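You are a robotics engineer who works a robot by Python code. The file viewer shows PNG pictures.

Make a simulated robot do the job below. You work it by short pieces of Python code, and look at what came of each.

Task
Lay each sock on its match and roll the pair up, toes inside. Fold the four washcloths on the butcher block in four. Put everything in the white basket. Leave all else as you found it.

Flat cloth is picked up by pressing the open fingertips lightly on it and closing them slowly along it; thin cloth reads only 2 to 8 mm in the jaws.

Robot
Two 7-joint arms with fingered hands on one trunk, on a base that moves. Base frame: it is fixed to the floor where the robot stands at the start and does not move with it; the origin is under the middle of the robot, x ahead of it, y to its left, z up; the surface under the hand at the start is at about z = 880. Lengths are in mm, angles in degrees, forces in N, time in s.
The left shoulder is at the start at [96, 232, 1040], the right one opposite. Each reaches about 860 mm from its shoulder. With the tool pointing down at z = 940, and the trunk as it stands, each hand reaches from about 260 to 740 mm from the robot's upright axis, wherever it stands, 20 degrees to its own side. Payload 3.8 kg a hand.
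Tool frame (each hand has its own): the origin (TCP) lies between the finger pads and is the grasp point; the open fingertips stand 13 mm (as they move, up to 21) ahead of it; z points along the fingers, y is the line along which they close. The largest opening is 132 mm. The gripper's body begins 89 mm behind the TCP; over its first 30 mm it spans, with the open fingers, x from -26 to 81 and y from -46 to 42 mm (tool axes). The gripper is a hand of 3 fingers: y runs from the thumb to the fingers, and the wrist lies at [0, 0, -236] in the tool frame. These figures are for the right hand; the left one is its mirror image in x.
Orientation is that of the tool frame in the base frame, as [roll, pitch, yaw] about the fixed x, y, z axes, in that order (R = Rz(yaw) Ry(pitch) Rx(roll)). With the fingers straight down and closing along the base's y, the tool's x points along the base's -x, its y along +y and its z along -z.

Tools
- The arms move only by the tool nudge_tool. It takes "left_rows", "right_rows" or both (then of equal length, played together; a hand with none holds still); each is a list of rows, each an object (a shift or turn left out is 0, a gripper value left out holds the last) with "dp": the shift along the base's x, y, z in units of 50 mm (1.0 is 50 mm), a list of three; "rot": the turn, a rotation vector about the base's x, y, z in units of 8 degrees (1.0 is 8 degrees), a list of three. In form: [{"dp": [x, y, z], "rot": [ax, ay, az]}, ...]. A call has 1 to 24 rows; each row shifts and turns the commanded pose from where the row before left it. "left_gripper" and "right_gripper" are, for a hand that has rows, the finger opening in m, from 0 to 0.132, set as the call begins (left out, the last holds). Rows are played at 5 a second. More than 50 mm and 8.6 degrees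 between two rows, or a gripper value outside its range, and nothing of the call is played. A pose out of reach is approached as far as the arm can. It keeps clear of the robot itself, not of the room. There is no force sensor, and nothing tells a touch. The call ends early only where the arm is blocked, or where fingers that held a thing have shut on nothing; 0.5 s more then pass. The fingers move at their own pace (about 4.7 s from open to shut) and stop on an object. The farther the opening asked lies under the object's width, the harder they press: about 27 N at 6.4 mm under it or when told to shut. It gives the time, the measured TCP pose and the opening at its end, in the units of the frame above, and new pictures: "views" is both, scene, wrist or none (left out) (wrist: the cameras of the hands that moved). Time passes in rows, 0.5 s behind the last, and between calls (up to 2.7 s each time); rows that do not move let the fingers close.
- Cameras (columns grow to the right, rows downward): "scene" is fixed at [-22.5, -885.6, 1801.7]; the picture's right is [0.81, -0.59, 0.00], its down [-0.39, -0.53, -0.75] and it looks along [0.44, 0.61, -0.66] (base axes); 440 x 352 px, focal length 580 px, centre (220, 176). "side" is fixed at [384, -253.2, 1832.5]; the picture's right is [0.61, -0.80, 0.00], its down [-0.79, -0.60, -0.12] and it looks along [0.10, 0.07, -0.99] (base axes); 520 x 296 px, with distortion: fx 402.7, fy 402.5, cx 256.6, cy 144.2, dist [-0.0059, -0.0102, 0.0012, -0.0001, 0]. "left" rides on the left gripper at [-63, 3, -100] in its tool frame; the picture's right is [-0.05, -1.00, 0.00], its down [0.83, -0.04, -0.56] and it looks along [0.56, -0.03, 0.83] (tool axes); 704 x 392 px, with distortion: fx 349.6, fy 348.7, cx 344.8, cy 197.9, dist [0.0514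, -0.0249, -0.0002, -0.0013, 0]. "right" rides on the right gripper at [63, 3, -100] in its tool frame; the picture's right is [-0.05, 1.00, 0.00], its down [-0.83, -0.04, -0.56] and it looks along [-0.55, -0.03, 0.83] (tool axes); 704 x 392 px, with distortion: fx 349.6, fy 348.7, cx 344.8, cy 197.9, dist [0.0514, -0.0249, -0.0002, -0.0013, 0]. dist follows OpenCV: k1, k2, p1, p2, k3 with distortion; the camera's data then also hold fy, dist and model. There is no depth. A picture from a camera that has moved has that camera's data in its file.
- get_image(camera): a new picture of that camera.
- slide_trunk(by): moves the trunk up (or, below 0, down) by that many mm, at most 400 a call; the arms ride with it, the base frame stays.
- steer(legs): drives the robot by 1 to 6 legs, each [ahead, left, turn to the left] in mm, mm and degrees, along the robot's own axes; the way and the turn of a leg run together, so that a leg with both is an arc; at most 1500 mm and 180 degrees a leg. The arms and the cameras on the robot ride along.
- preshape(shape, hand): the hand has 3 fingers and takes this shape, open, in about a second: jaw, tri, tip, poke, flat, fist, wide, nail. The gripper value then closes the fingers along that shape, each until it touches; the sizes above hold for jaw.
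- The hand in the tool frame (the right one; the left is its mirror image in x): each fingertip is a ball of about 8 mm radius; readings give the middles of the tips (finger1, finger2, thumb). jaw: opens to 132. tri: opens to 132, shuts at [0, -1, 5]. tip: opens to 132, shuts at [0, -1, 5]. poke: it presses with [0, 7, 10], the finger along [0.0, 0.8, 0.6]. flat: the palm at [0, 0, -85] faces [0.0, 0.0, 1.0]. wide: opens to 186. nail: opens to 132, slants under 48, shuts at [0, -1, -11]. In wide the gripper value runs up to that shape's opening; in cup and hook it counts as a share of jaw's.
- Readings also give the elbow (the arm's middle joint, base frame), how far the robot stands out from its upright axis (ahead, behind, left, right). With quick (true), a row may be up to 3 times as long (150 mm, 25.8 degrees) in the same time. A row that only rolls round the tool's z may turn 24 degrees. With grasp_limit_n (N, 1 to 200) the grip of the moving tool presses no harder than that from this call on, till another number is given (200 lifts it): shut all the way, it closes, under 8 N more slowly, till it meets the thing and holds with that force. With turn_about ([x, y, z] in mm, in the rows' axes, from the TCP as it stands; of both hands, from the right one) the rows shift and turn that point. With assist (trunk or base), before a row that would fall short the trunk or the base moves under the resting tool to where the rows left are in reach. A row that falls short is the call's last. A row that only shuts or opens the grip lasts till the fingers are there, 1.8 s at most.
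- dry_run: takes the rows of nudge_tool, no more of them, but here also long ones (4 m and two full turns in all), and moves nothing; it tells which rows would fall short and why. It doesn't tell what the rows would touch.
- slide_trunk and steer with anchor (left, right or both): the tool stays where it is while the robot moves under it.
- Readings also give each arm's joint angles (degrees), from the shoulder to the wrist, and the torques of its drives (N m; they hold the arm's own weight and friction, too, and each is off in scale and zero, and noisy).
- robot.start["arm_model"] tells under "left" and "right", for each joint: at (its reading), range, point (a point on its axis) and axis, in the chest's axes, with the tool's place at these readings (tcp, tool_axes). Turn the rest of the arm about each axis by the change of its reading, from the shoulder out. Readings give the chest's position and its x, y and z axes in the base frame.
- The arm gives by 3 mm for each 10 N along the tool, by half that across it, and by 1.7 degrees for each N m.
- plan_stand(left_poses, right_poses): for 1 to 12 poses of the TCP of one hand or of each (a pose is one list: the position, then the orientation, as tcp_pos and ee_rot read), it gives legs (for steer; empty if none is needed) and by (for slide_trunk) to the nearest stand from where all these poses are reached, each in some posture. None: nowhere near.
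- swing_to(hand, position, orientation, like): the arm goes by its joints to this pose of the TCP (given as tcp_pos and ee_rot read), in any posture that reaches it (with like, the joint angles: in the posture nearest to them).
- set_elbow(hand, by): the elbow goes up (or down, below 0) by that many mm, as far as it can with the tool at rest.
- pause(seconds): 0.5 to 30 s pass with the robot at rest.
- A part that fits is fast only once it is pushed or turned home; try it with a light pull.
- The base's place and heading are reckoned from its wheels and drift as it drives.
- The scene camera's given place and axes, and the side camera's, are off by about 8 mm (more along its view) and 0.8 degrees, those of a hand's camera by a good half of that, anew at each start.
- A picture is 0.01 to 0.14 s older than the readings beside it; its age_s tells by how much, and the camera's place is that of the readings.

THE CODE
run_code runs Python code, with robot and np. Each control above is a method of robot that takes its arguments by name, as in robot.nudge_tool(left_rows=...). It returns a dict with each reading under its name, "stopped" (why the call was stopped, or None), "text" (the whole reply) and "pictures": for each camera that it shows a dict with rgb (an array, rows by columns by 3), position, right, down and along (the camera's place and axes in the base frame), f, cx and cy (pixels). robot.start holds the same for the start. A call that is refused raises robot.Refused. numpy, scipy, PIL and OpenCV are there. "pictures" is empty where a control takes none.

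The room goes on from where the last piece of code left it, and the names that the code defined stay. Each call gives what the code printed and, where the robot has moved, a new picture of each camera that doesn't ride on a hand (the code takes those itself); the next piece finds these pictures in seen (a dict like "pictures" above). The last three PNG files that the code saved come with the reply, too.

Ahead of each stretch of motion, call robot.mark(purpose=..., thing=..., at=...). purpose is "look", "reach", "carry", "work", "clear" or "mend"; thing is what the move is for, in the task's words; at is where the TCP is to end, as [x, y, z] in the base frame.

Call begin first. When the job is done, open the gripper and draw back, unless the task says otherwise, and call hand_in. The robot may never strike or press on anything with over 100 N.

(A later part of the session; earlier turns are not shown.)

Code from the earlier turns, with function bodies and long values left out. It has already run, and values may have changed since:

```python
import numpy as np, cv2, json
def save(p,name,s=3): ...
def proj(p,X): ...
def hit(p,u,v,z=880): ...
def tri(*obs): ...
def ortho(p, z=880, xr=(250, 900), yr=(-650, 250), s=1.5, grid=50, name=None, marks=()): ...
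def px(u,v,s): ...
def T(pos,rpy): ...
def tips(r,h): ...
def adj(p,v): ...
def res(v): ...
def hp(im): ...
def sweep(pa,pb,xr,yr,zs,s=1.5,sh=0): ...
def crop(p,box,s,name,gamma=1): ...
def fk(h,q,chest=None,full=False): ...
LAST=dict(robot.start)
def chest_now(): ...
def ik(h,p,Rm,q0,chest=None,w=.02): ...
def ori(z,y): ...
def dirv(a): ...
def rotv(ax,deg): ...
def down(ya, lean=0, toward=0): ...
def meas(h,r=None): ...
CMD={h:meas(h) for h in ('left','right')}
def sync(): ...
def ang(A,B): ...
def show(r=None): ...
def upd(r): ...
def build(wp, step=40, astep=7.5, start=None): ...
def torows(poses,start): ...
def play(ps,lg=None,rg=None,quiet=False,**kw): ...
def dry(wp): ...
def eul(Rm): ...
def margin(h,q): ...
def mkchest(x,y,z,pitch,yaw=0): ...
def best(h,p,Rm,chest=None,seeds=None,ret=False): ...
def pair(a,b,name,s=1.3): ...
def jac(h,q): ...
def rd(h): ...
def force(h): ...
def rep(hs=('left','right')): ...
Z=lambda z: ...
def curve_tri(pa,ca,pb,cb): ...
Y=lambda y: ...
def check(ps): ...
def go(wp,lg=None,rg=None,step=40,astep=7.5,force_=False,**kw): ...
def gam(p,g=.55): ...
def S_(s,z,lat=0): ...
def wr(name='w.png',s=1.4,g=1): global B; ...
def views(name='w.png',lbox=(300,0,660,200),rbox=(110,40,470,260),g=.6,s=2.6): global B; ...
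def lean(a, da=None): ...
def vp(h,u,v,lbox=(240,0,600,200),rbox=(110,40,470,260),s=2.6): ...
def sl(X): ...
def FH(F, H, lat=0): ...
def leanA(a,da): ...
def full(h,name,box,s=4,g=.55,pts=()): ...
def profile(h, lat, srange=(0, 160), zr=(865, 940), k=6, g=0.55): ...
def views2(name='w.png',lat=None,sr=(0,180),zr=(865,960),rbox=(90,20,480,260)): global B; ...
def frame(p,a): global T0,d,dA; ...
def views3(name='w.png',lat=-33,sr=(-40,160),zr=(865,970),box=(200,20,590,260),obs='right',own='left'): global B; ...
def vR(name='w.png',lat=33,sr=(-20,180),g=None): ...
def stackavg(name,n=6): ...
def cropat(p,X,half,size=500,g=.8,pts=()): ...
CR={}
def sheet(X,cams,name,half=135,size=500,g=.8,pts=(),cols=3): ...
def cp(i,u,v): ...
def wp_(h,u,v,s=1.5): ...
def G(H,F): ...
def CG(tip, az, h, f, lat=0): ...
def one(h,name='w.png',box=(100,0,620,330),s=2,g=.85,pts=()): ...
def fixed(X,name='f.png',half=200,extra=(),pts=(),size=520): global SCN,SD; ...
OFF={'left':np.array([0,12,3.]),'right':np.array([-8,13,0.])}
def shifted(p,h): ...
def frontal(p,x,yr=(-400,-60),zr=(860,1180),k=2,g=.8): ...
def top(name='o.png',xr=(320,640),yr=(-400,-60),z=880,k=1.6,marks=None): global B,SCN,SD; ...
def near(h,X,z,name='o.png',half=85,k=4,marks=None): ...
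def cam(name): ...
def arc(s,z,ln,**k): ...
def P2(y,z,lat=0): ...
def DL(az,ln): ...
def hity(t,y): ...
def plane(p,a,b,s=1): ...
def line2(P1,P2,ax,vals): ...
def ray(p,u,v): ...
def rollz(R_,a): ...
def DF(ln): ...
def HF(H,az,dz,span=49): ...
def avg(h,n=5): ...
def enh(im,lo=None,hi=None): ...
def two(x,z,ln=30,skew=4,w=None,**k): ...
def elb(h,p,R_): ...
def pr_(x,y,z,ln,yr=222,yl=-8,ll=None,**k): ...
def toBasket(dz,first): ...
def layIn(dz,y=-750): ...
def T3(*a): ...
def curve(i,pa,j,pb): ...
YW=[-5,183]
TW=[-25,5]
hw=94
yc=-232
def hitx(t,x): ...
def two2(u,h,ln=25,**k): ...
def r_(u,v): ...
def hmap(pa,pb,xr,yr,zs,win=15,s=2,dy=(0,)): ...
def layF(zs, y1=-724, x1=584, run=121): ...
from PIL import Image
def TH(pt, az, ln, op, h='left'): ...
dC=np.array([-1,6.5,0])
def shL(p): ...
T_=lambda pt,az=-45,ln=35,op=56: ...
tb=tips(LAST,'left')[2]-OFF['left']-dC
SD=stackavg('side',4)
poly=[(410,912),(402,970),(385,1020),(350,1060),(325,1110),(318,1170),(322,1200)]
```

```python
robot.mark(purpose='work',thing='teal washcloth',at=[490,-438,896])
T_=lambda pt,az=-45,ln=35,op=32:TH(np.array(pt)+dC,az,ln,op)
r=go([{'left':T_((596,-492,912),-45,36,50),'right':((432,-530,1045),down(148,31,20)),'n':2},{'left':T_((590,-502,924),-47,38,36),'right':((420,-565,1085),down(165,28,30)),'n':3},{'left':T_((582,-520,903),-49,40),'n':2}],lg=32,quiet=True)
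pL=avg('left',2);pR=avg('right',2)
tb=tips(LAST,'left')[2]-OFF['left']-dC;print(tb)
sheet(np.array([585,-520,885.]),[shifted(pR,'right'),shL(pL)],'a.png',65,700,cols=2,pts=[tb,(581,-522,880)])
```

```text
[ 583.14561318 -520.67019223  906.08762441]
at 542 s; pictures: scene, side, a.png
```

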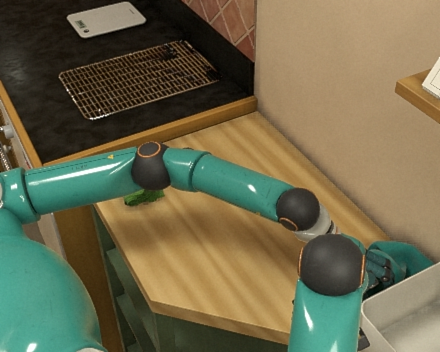

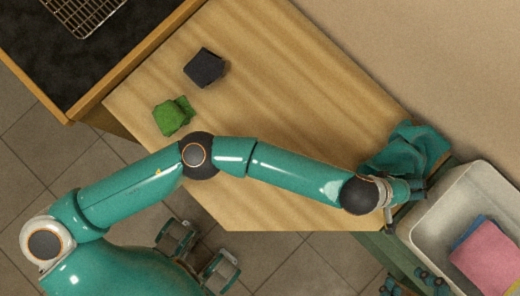

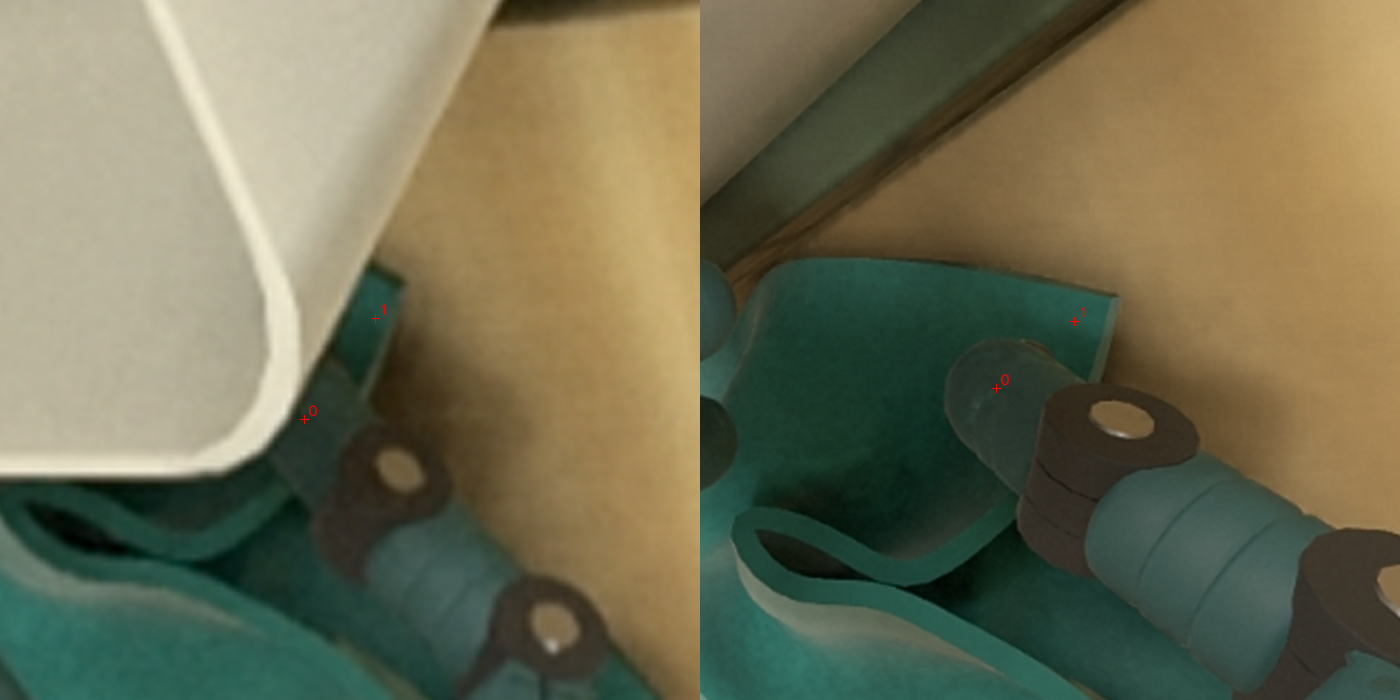

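```python
r=go([{'left':T_((580,-521.5,888),-49,40),'n':2},{'left':T_((580,-521.5,881),-49,40),'n':2},{'left':T_((560,-515,881),-47,38),'n':2},{'left':T_((538,-505,881),-43,33),'n':2}],quiet=True)
pL=avg('left',2);pR=avg('right',2)
tb=tips(LAST,'left')[2]-OFF['left']-dC;print(tb)
sheet(tb+np.array([25,0,0]),[shifted(pR,'right'),shL(pL)],'a.png',80,700,cols=2,pts=[tb])
```

```text
[ 540.43315873 -505.67982504  888.43615937]
at 544 s; pictures: scene, side, a.png
```

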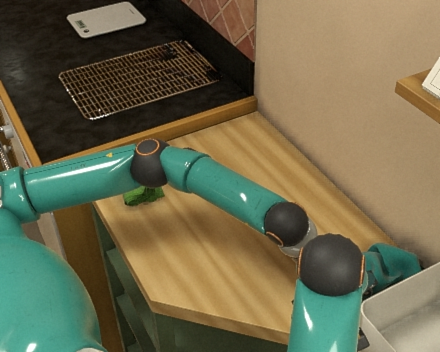

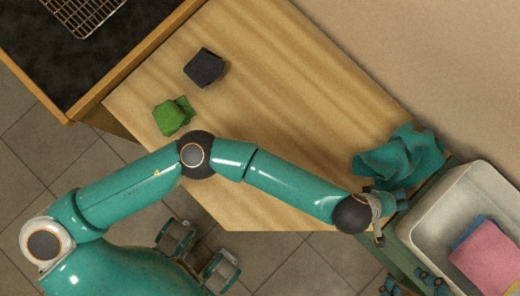

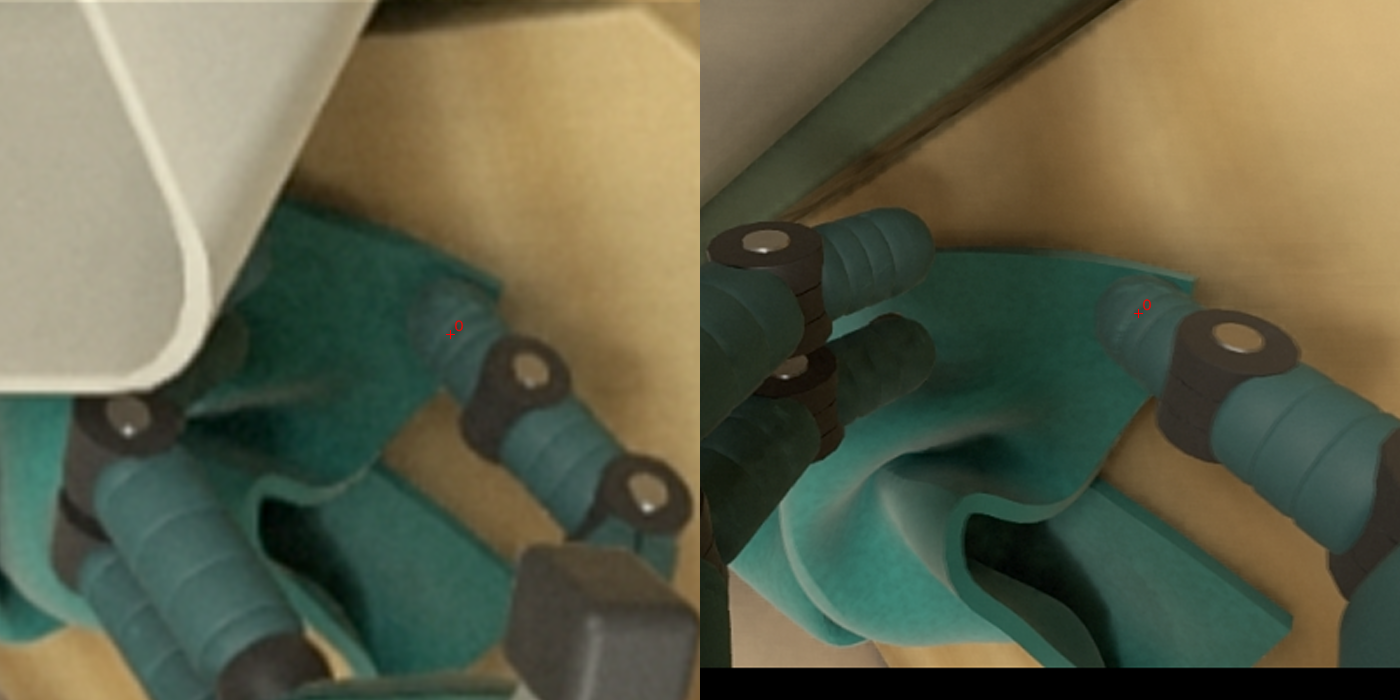

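```python
r=go([{'left':T_((510,-486,882),-36,26),'n':2},{'left':T_((482,-462,883),-27,18),'n':2},{'left':T_((455,-440,883.5),-20,12),'n':2}],quiet=True)
pL=avg('left',2);pR=avg('right',2)
tb=tips(LAST,'left')-OFF['left']-dC;print(tb)
sheet(tb[2]+np.array([35,-10,0]),[shifted(pR,'right'),shL(pL)],'a.png',80,700,cols=2,pts=[tb[2],tb[0]*[1,1,0]+Z(880),tb[1]*[1,1,0]+Z(880)])
```

```text
[[ 498.55569479 -467.81826707  898.02440478]
 [ 506.36677838 -445.43854725  898.82134529]
 [ 455.35232719 -438.99841276  889.23435213]]
at 546 s; pictures: scene, side, a.png
```

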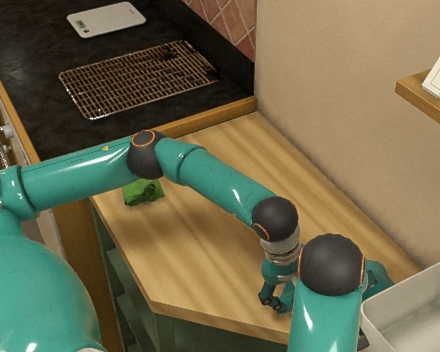

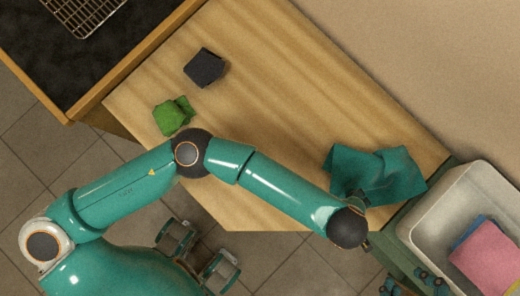

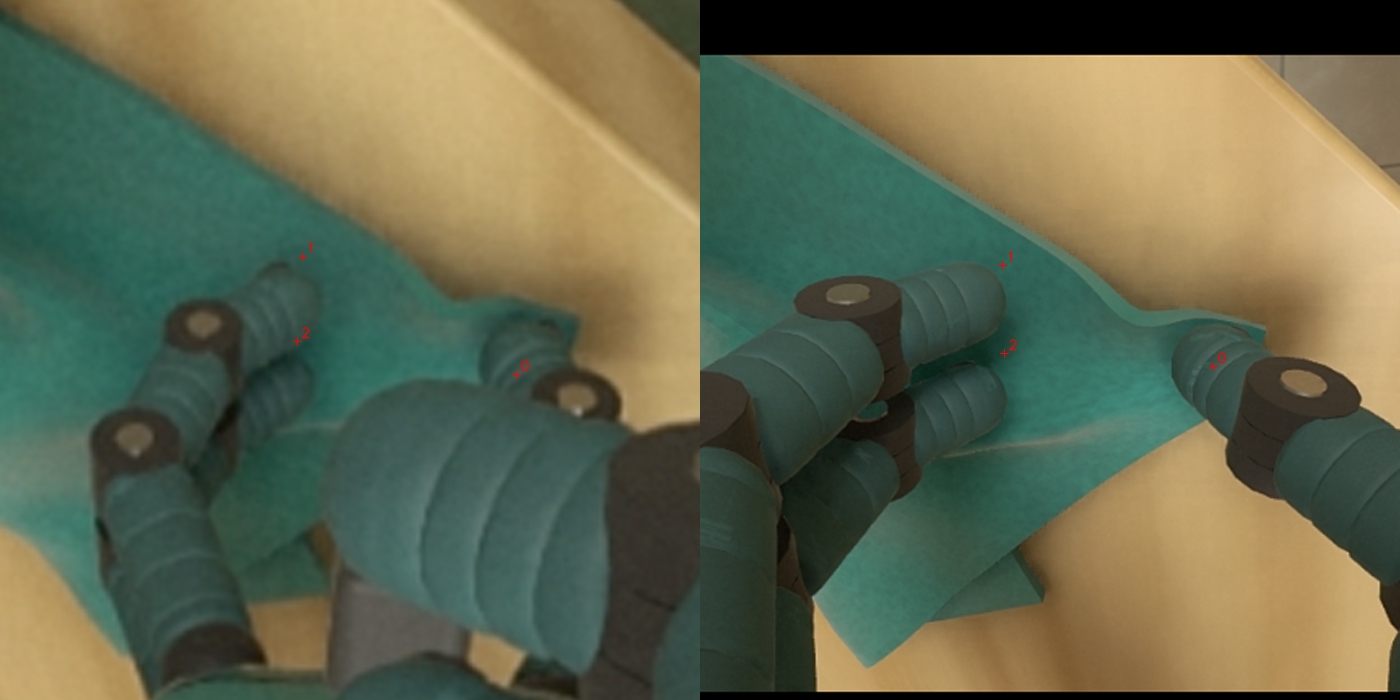

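```python
tl=np.array([455.3,-439,0])+OFF['left']+dC
(pG,RG),oG=CG(tl,-13,(0,888),(48,888))
r=go([{'left':(pG,RG),'n':3}],quiet=True)
r=go([{'left':(pG,RG),'n':8}],lg=0,grasp_limit_n=25)
t_=tips(LAST,'left');print(t_, np.dot((t_[0]+t_[1])/2-t_[2],RG[:,1]))
one('left','a.png',box=(0,0,704,392))
```

```text
t 550.3 stopped: None base [-17.0, -228.2, 0.1] chest [34.9, -225.3, 1023.6]
  left [ 479.7 -426.5  895.8] err [ 1.  -0.4  3.3] 0.2 open 0.0 q [136, 4, -72, 45, -83, 97, -122] tq [13.06, 4.45, 2.59, -0.23]
  right [ 418.2 -564.1 1086.2] err [-1.8  0.9  1.2] 0.1 open 34.0 q [154, 113, -81, 114, -64, 94, 56] tq [3.94, -3.71, 7.05, -3.19]
[[ 483.59785444 -439.83036362  890.7237675 ]
 [ 490.00505935 -416.26941407  890.6269097 ]
 [ 472.07062276 -424.92993218  891.97279607]] 15.055121358677379
at 550 s; pictures: scene, side, a.png
```

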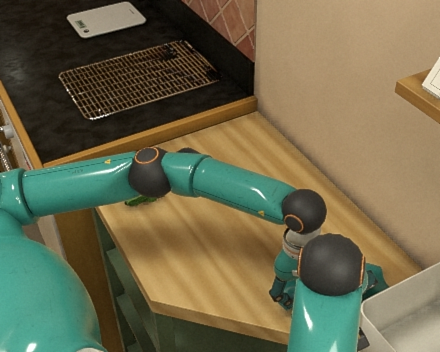

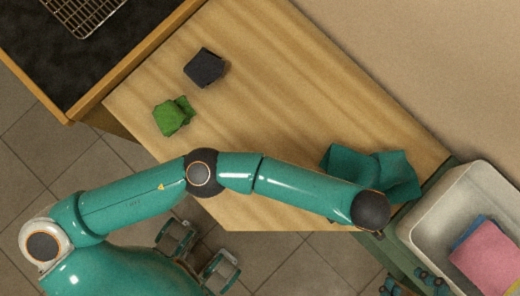

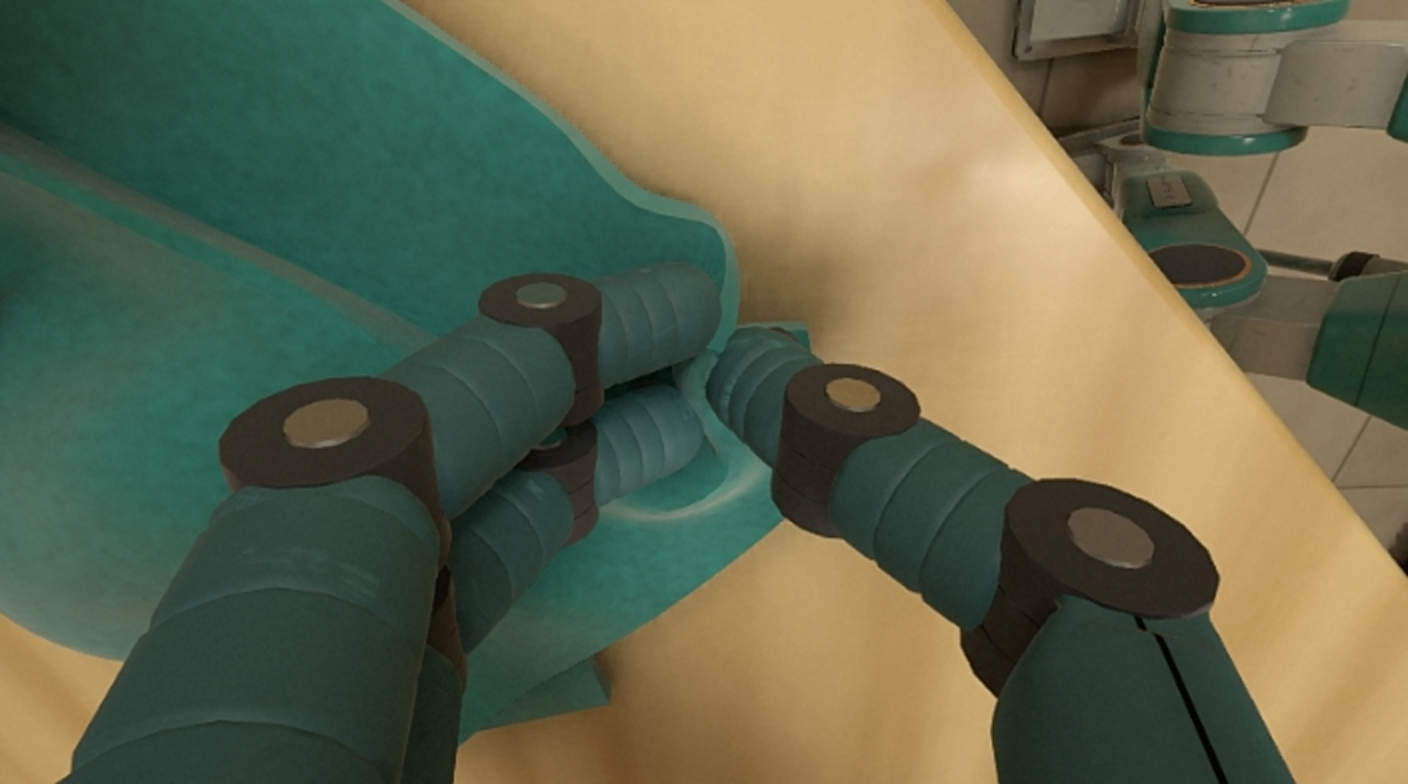

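```python
robot.mark(purpose='work',thing='teal washcloth',at=[465,-200,1215])
r=go([{'left':((484,-424,920),down(-13,3,-25)),'n':2},{'left':((500,-400,1000),down(-12,12,-30))},{'left':((497,-335,1110),down(-9,22,-30))},{'left':((478,-255,1185),down(-6,28,-27))},{'left':((465,-200,1215),down(-5,30,-25)),'n':3},{'left':(None,None),'n':3}],step=36)
t_=tips(LAST,'left');print(np.dot((t_[0]+t_[1])/2-t_[2],CMD['left'][1][:,1]) if isinstance(CMD['left'],tuple) else t_)
fixed(np.array([465,-212,1060.]),half=200,size=640)
```

```text
t 554.2 stopped: None base [-17.0, -228.2, 0.1] chest [35.1, -225.4, 1023.5]
  left [ 465.2 -200.2 1215.9] err [ 0.2 -0.2  0.9] 0.4 open 0.0 q [154, 51, -56, 85, -79, 108, -110] tq [13.02, 1.62, 3.56, -2.49]
  right [ 418.5 -564.2 1086.1] err [-1.5  0.8  1.1] 0.1 open 34.0 q [154, 113, -81, 114, -64, 94, 56] tq [4.09, -4.14, 7.0, -3.15]
13.19857845051973
at 556 s; pictures: scene, side, f.png
```

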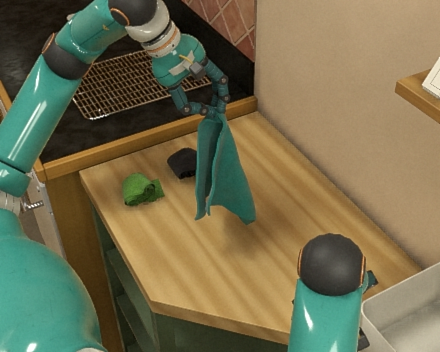

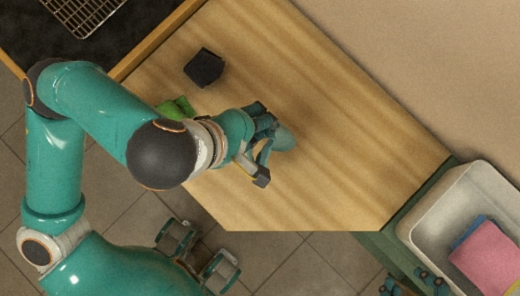

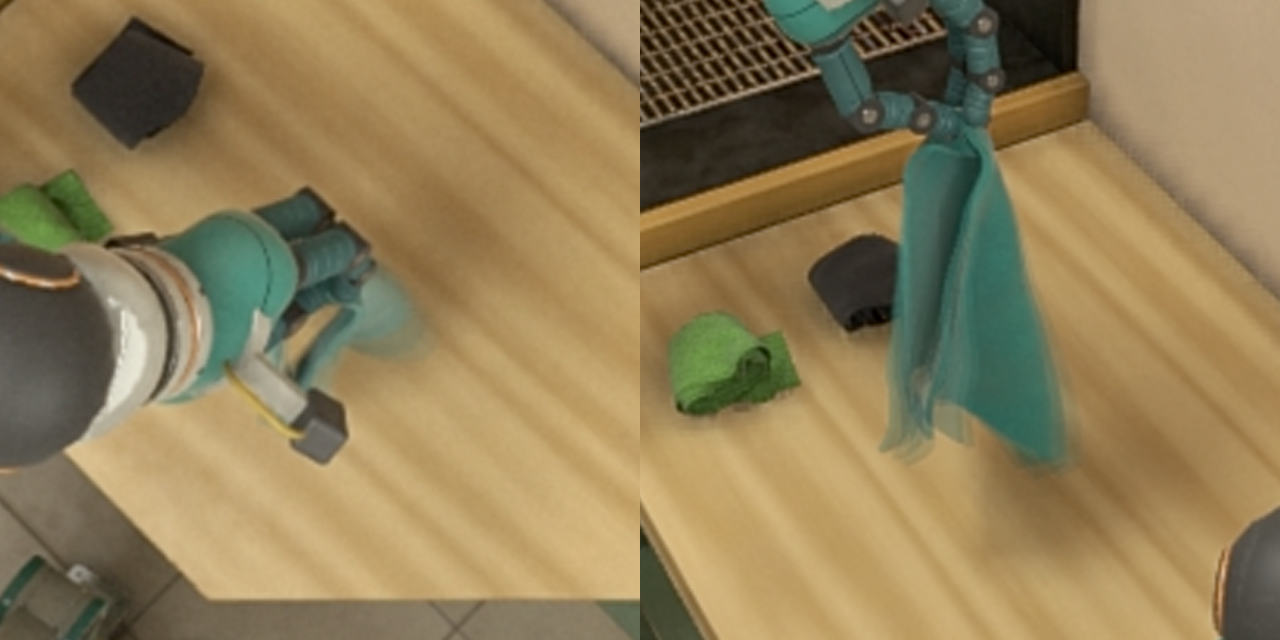

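```python
robot.mark(purpose='reach',thing='teal washcloth',at=[440,-260,1000])
elb('right',np.array([425,-370,1005.]),down(190,60,75))
r=go([{'right':((418,-480,1060),down(178,42,58))},{'right':((425,-370,1005),down(190,60,75)),'n':4}],rg=28,grasp_limit_n=200)
```

```text
right [ 425. -370. 1005.] q [ 54. 102.  -4. 125. -40.  45.  28.] minmargin 19.0 err 0.1 elbow [ 159. -771. 1073.]
t 558.8 stopped: None base [-17.0, -228.2, 0.1] chest [35.2, -225.4, 1023.5]
  left [ 465.3 -200.5 1215.8] err [ 0.3 -0.5  0.8] 0.5 open 0.0 q [154, 51, -56, 85, -79, 108, -110] tq [12.42, 2.23, 3.9, -2.19]
  right [ 423.6 -369.7 1005. ] err [-1.4  0.3  0. ] 0.2 open 27.5 q [138, 110, -96, 129, -32, 40, 17] tq [5.46, -0.8, 8.2, -2.79]
at 559 s; pictures: scene, side
```

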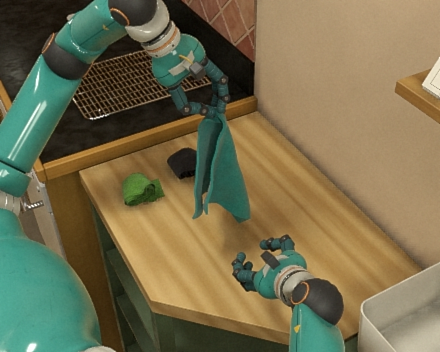

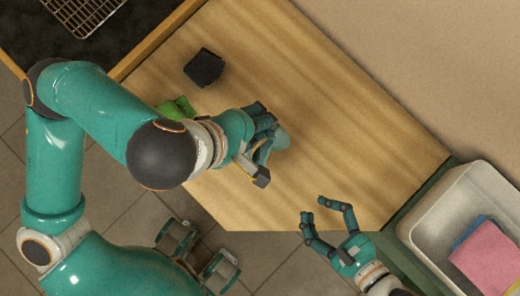

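```python
pR=avg('right',2);pL=avg('left',2);SD=stackavg('side',3);SCN=stackavg('scene',3)
sheet(np.array([450,-220,1010.]),[shifted(pR,'right'),shifted(pL,'left'),SCN,SD],'a.png',130,700,cols=2)
Image.fromarray(np.vstack([gam(pL,0.85)['rgb'],gam(pR,0.85)['rgb']])).resize((1056,1176),Image.LANCZOS).save('b.png')
```

```text
at 560 s; pictures: a.png, b.png
```

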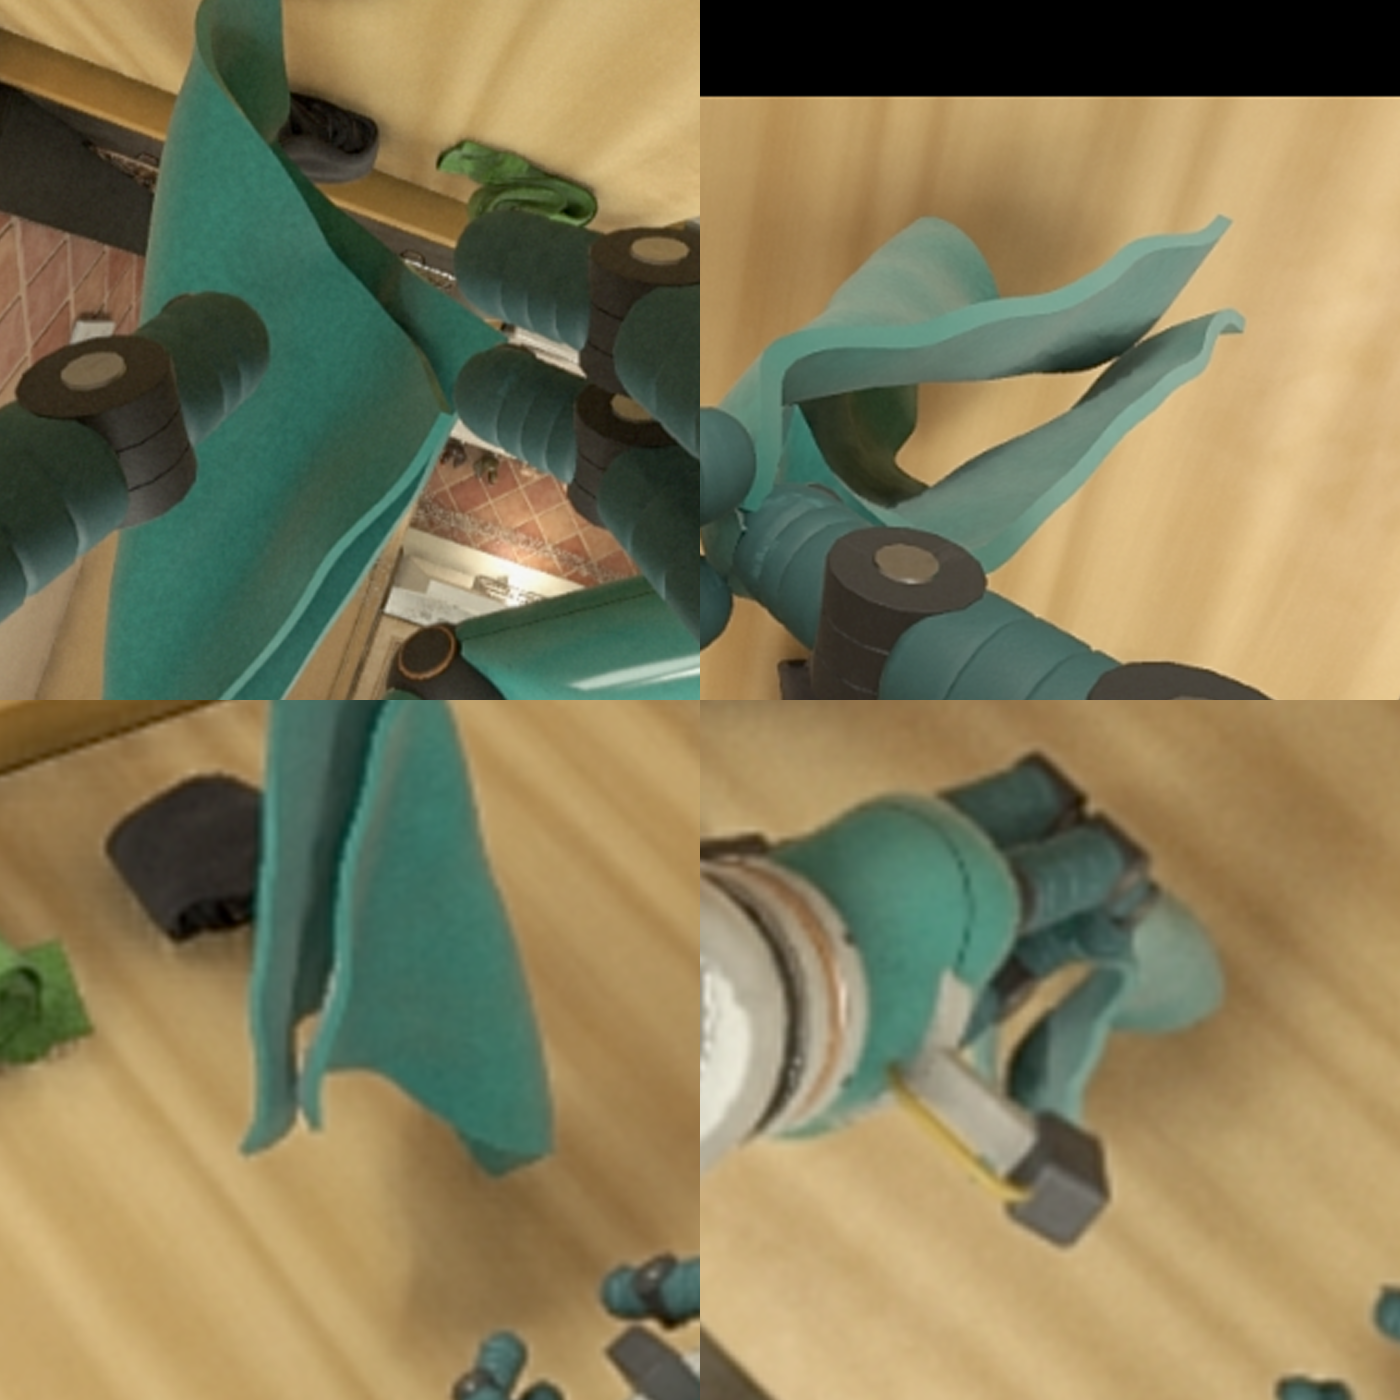

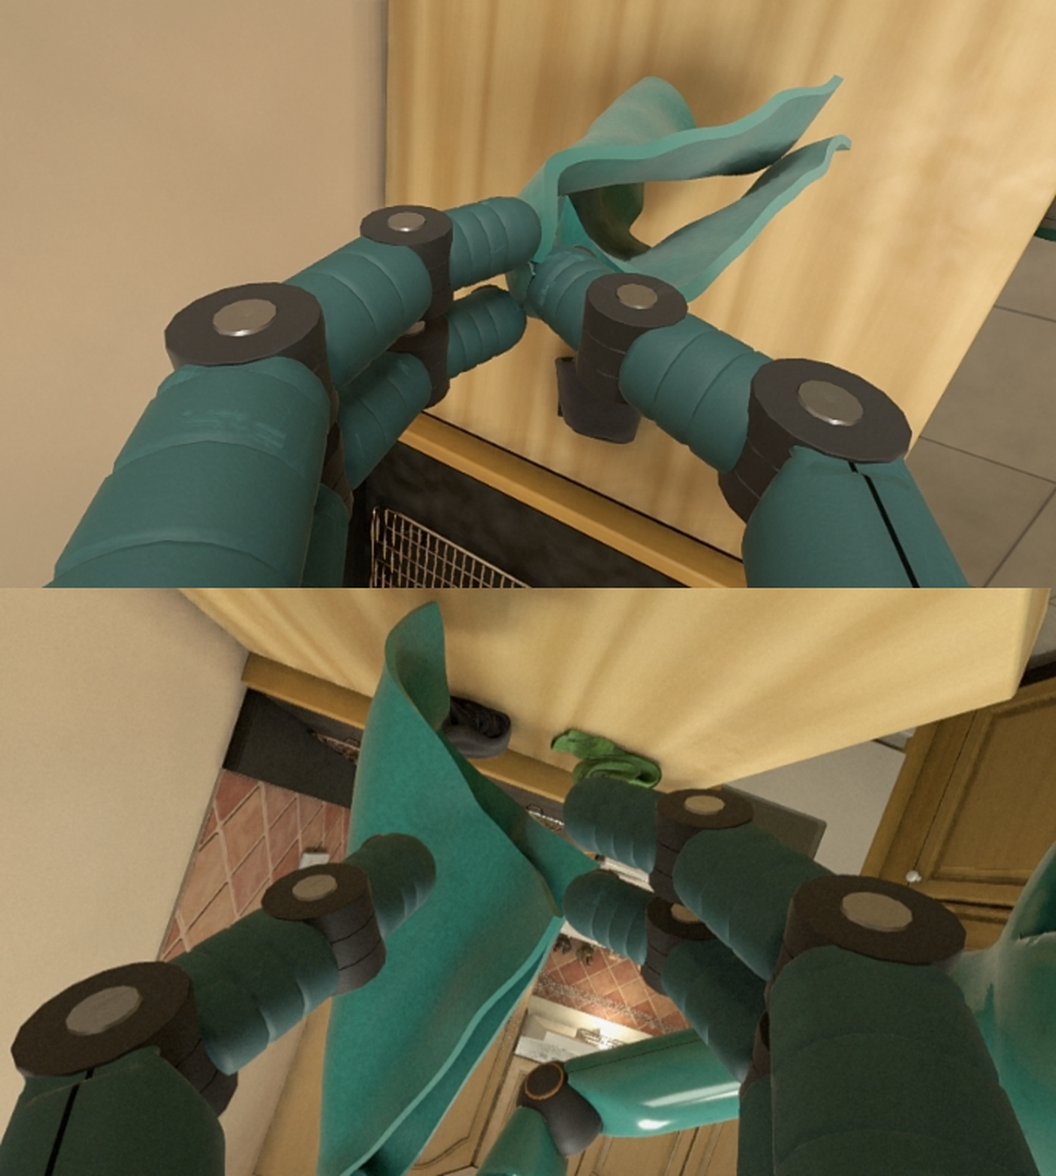

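```python
print('B',T3((1,1228,218),(0,450,415)),T3((1,1228,218),(2,318,1132)),T3((0,450,415),(2,318,1132)))
print('D',T3((1,1245,328),(2,243,1152)))
print('B up edge');curve(0,[(432,440),(408,475),(370,520),(335,558),(300,615),(240,685)],1,[(1228,218),(1200,240),(1150,242),(1110,272),(1060,298),(980,312),(910,335),(800,340)])
print('B low edge');curve(0,[(440,385),(415,345),(370,290),(325,240)],1,[(1228,218),(1195,275),(1150,330),(1110,365),(1040,375),(950,380)])
print('D up edge');curve(2,[(258,1110),(260,1040),(260,970),(268,880)],1,[(1245,328),(1222,318),(1200,355),(1140,410),(1075,480),(1000,550)])
```

```text
B (array([ 409., -260., 1018.]), array([0.3, 0.3])) (array([ 408., -260., 1025.]), array([0.5, 0.5])) (array([ 410., -255., 1019.]), array([1.1, 1.1]))
D (array([ 396., -229.,  997.]), array([0.5, 0.5]))
B up edge
(432, 440) [ 412. -257. 1028.] 0.0 [1212.  230.]
(408, 475) [ 415. -254. 1041.] 0.1 [1197.  240.]
(370, 520) [ 422. -254. 1060.] 0.1 [1167.  241.]
(335, 558) [ 429. -250. 1076.] 0.0 [1130.  257.]
(300, 615) [ 434. -246. 1100.] 0.0 [1096.  279.]
(240, 685) [ 446. -242. 1131.] 0.1 [1014.  306.]
B low edge
(440, 385) [ 415. -242. 1011.] 0.0 [1187.  285.]
(415, 345) [ 428. -220. 1000.] 0.0 [1125.  351.]
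(370, 290) [ 451. -209.  986.] 0.0 [1049.  374.]
(325, 240) [ 475. -204.  973.] 0.1 [986. 378.]
D up edge
(258, 1110) [ 401. -232. 1018.] 0.0 [1234.  323.]
(260, 1040) [ 415. -213. 1031.] 0.0 [1163.  389.]
(260, 970) [ 426. -199. 1048.] 0.0 [1108.  444.]
(268, 880) [ 424. -210. 1101.] 0.0 [1110.  443.]
at 560 s; pictures: none, as the robot has not moved
```

```python
Rr=down(181,64,91)
r=go([{'left':((465,-200,1215),down(8,30,-12)),'right':((430,-340,1040),down(185,62,84)),'n':3},{'left':((465,-200,1215),down(21,30,1)),'right':((433,-312,1056),Rr),'n':4},{'left':((465,-200,1215),down(25,30,5)),'n':4},{'left':(None,None),'n':6}],quiet=True)
pR=cam('right');pL=cam('left');SCN=stackavg('scene',2);pL2=cam('left')
sheet(np.array([441,-262,1030.]),[shifted(pR,'right'),shifted(pL,'left'),SCN,shifted(pL2,'left')],'a.png',75,700,cols=2)
```

```text
at 564 s; pictures: scene, side, a.png
```

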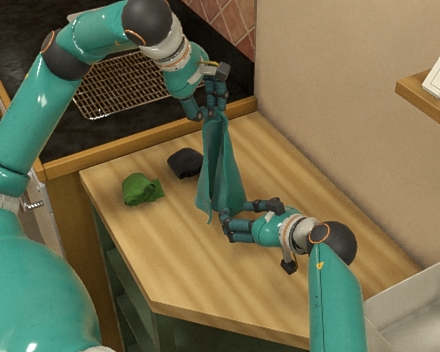

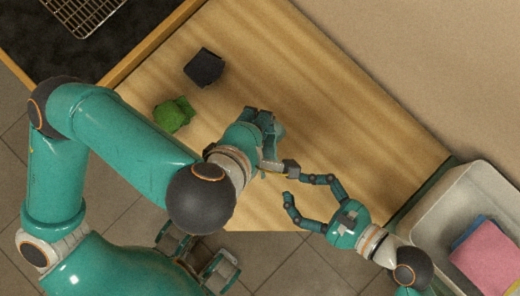

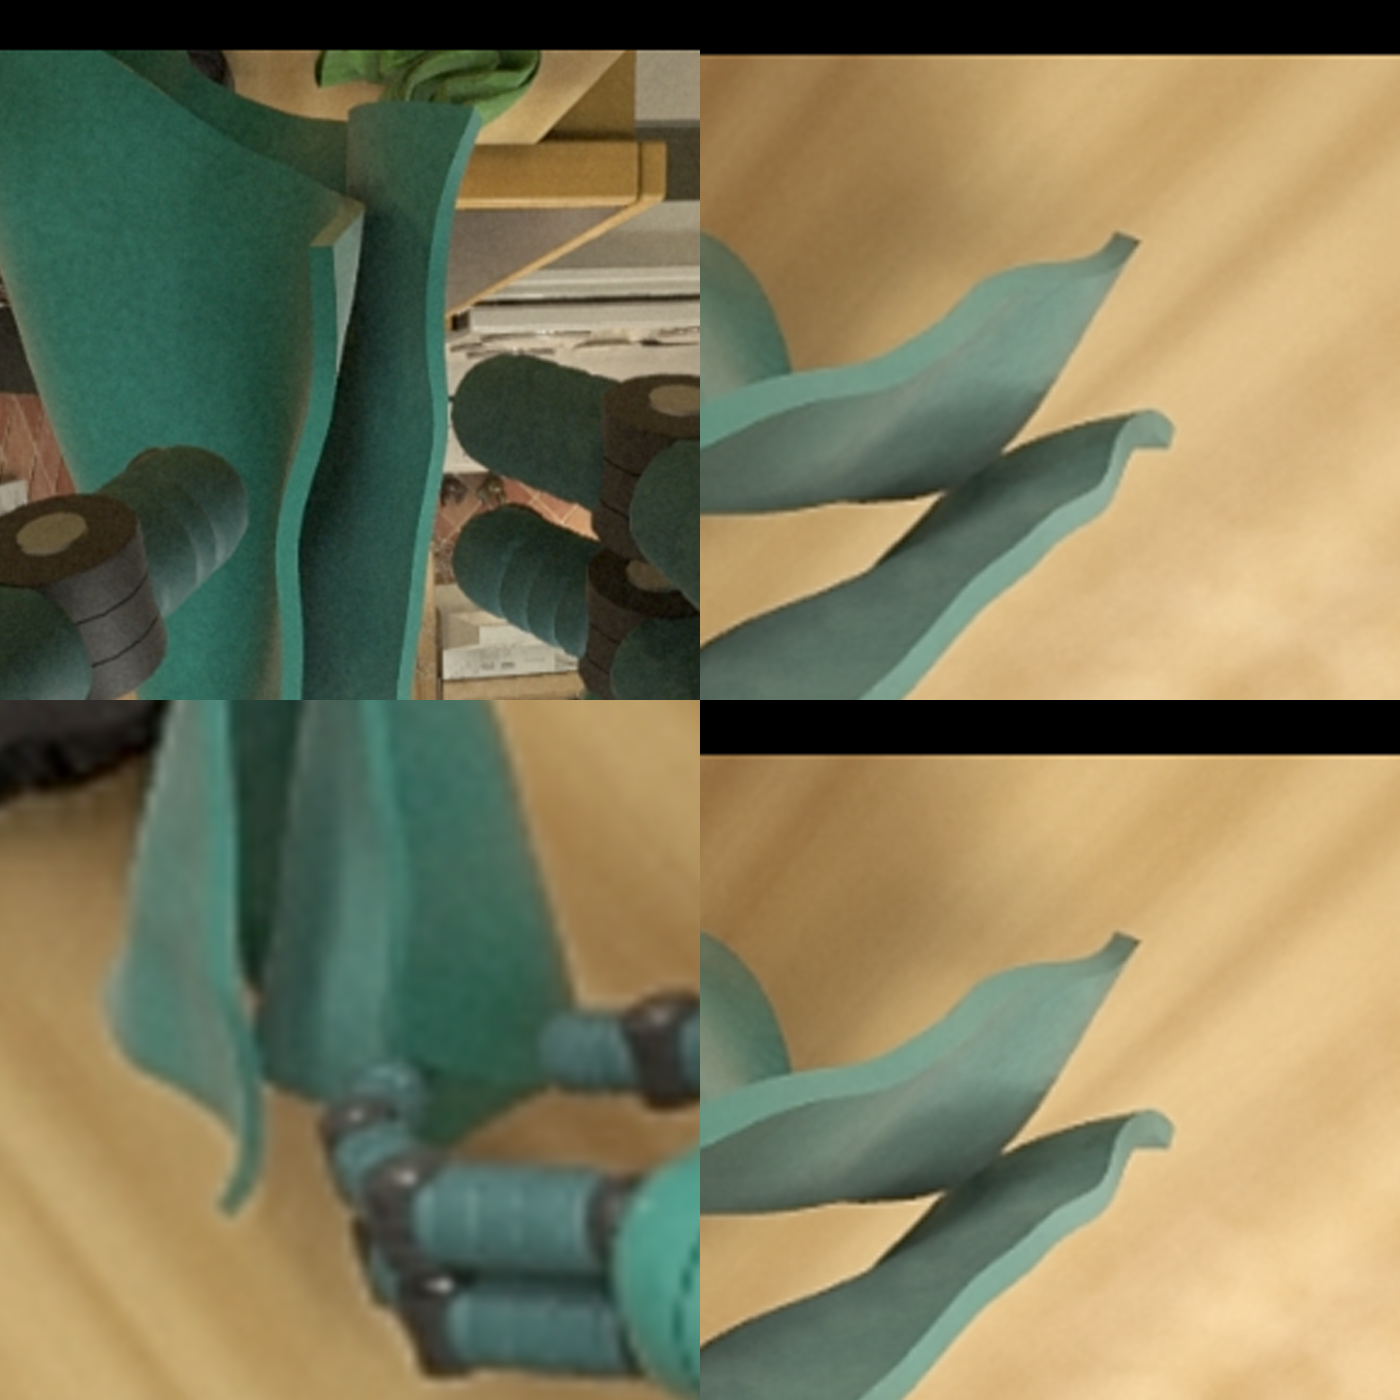

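```python
print('B',T3((0,322,246),(1,1128,238)),' D',T3((0,477,112),(1,1168,440)))
print('B up');curve(0,[(323,290),(324,350),(318,420),(300,480),(288,550),(291,650)],1,[(1128,238),(1100,265),(1050,272),(1000,280),(960,320),(900,365),(800,385),(700,420)])
print('B low');curve(0,[(335,225),(355,205)],1,[(1135,245),(1100,300),(1060,365),(1030,420),(990,465),(940,492)])
print('D up');curve(0,[(462,150),(442,210),(436,300),(440,400),(430,500),(415,620)],1,[(1168,440),(1145,420),(1115,455),(1100,495),(1050,525),(990,590),(930,645),(880,700)])
print(tips(LAST,'right')-OFF['right'],CR[0][0]['position'])
```

```text
B (array([ 444., -282., 1013.]), array([0.7, 0.7]))  D (array([ 412., -258.,  983.]), array([1.1, 1.1]))
B up
(323, 290) [ 445. -276. 1020.] 0.0 [1088.  267.]
(324, 350) [ 446. -275. 1031.] 0.0 [1085.  267.]
(318, 420) [ 448. -273. 1044.] 0.0 [1066.  270.]
(300, 480) [ 452. -269. 1056.] 0.0 [1022.  277.]
(288, 550) [ 458. -252. 1073.] 0.0 [905. 362.]
(291, 650) [ 458. -251. 1097.] 0.0 [883. 368.]
B low
(335, 225) [ 442. -282. 1009.] 0.3 [1135.  245.]
(355, 205) [ 438. -266. 1002.] 0.0 [1081.  331.]
D up
(462, 150) [ 415. -247.  987.] 0.0 [1108.  475.]
(442, 210) [ 417. -215.  992.] 0.0 [982. 597.]
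(436, 300) [ 420. -215. 1015.] 0.0 [967. 611.]
(440, 400) [ 421. -241. 1041.] 0.0 [1055.  522.]
(430, 500) [ 424. -228. 1066.] 0.0 [982. 597.]
(415, 620) [ 428. -214. 1100.] 0.4 [880. 700.]
[[ 418.06414591 -326.00110353 1043.47472787]
 [ 417.10050099 -315.19271619 1065.34045795]
 [ 462.22545095 -319.97186726 1055.41530774]] [ 434.30062788 -442.66720713 1044.18863608]
at 564 s; pictures: none, as the robot has not moved
```

```python
gp=np.array([453.5,-258,1024.])+OFF['right']-5*Rr[:,2]+np.array([1.5,0,0])
r=go([{'right':(gp-Rr[:,2]*34,Rr),'n':2},{'right':(gp,Rr),'n':3}],quiet=True)
pR=cam('right');pL=cam('left')
sheet(np.array([444,-262,1024.]),[shifted(pR,'right'),shifted(pL,'left')],'a.png',65,700,cols=2)
print(tips(LAST,'right')-OFF['right'])
```

```text
[[ 431.76414591 -263.60110353 1013.47472787]
 [ 430.80050099 -252.79271619 1035.34045795]
 [ 475.92545095 -257.57186726 1025.41530774]]
at 566 s; pictures: scene, side, a.png
```

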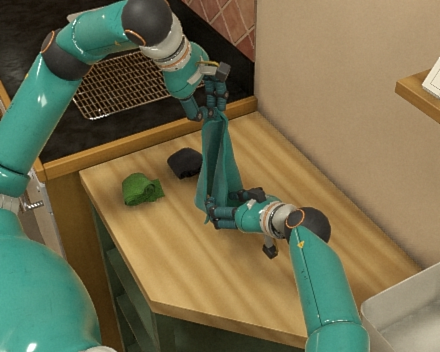

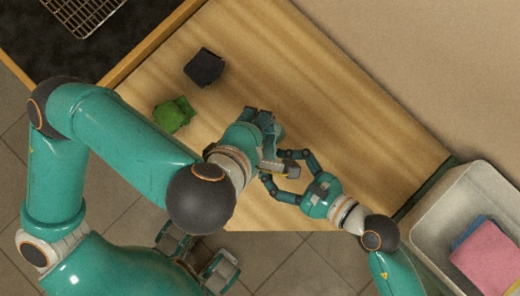

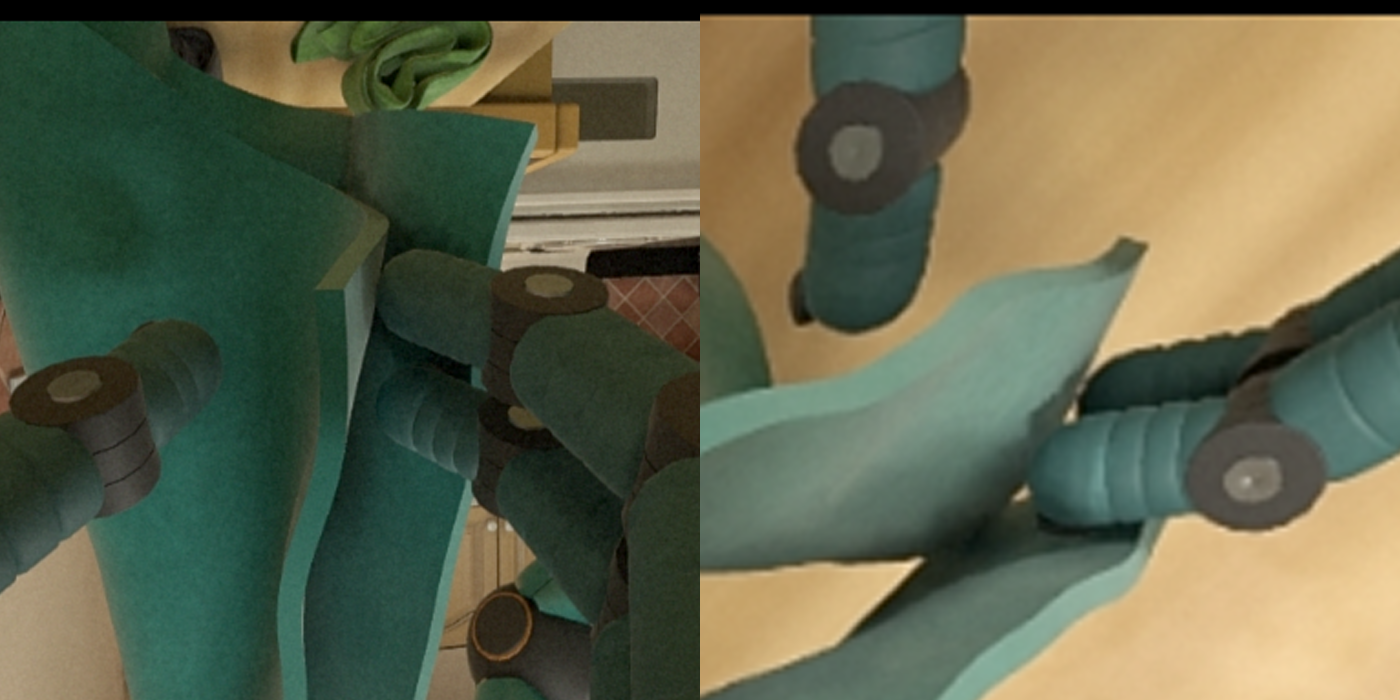

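```python
r=go([{'right':(gp-np.array([7,0,0]),Rr),'n':4},{'right':(None,None),'n':3}],rg=0,grasp_limit_n=25,quiet=True)
def gap(h):
    t_=tips(LAST,h);return float(np.dot((t_[0]+t_[1])/2-t_[2],CMD[h][1][:,1]))
print(gap('right'),gap('left'))
pR=cam('right');pL=cam('left')
sheet(np.array([444,-262,1024.]),[shifted(pR,'right'),shifted(pL,'left')],'a.png',65,700,cols=2)
print(YW,TW,hw,yc)
```

```text
15.05077939550199 13.749323625850323
[-5, 183] [-25, 5] 94 -232
at 568 s; pictures: scene, side, a.png
```

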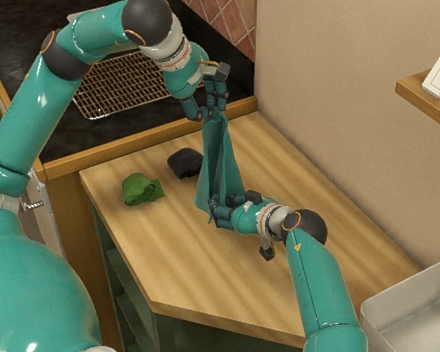

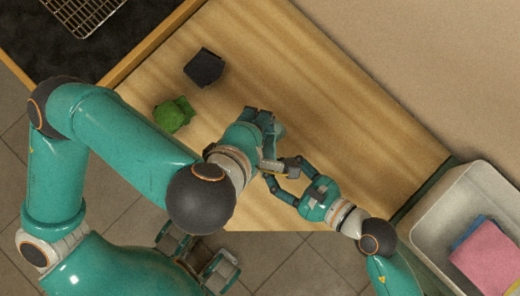

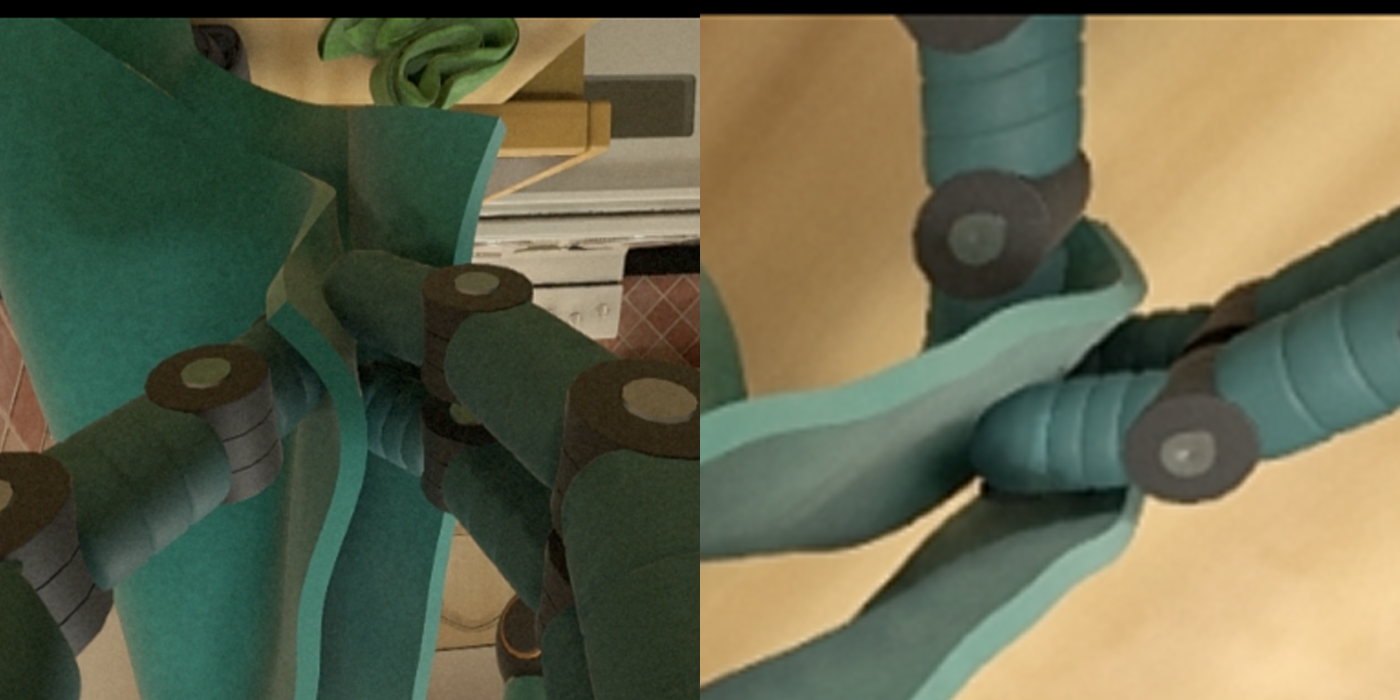

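```python
hw=93
robot.mark(purpose='work',thing='teal washcloth',at=[416,-325,1140])
r=go([{'left':((450,-172,1196),down(12,30,-8)),'right':((432,-288,1060),down(182,50,70)),'n':4},{'left':((434,-148,1166),down(1,29,-19)),'right':((422,-320,1112),down(183,35,35)),'n':4},two(420,1140,28,n=4),{'left':(None,None),'n':3}],quiet=True)
print(gap('right'),gap('left'))
fixed(np.array([424,-244,1030.]),half=190,size=640)
pR=cam('right');pL=cam('left')
Image.fromarray(np.vstack([gam(pL,0.85)['rgb'],gam(pR,0.85)['rgb']])).resize((1056,1176),Image.LANCZOS).save('b.png')
```

```text
13.048701153914827 13.852139193093326
at 573 s; pictures: scene, side, f.png, b.png
```

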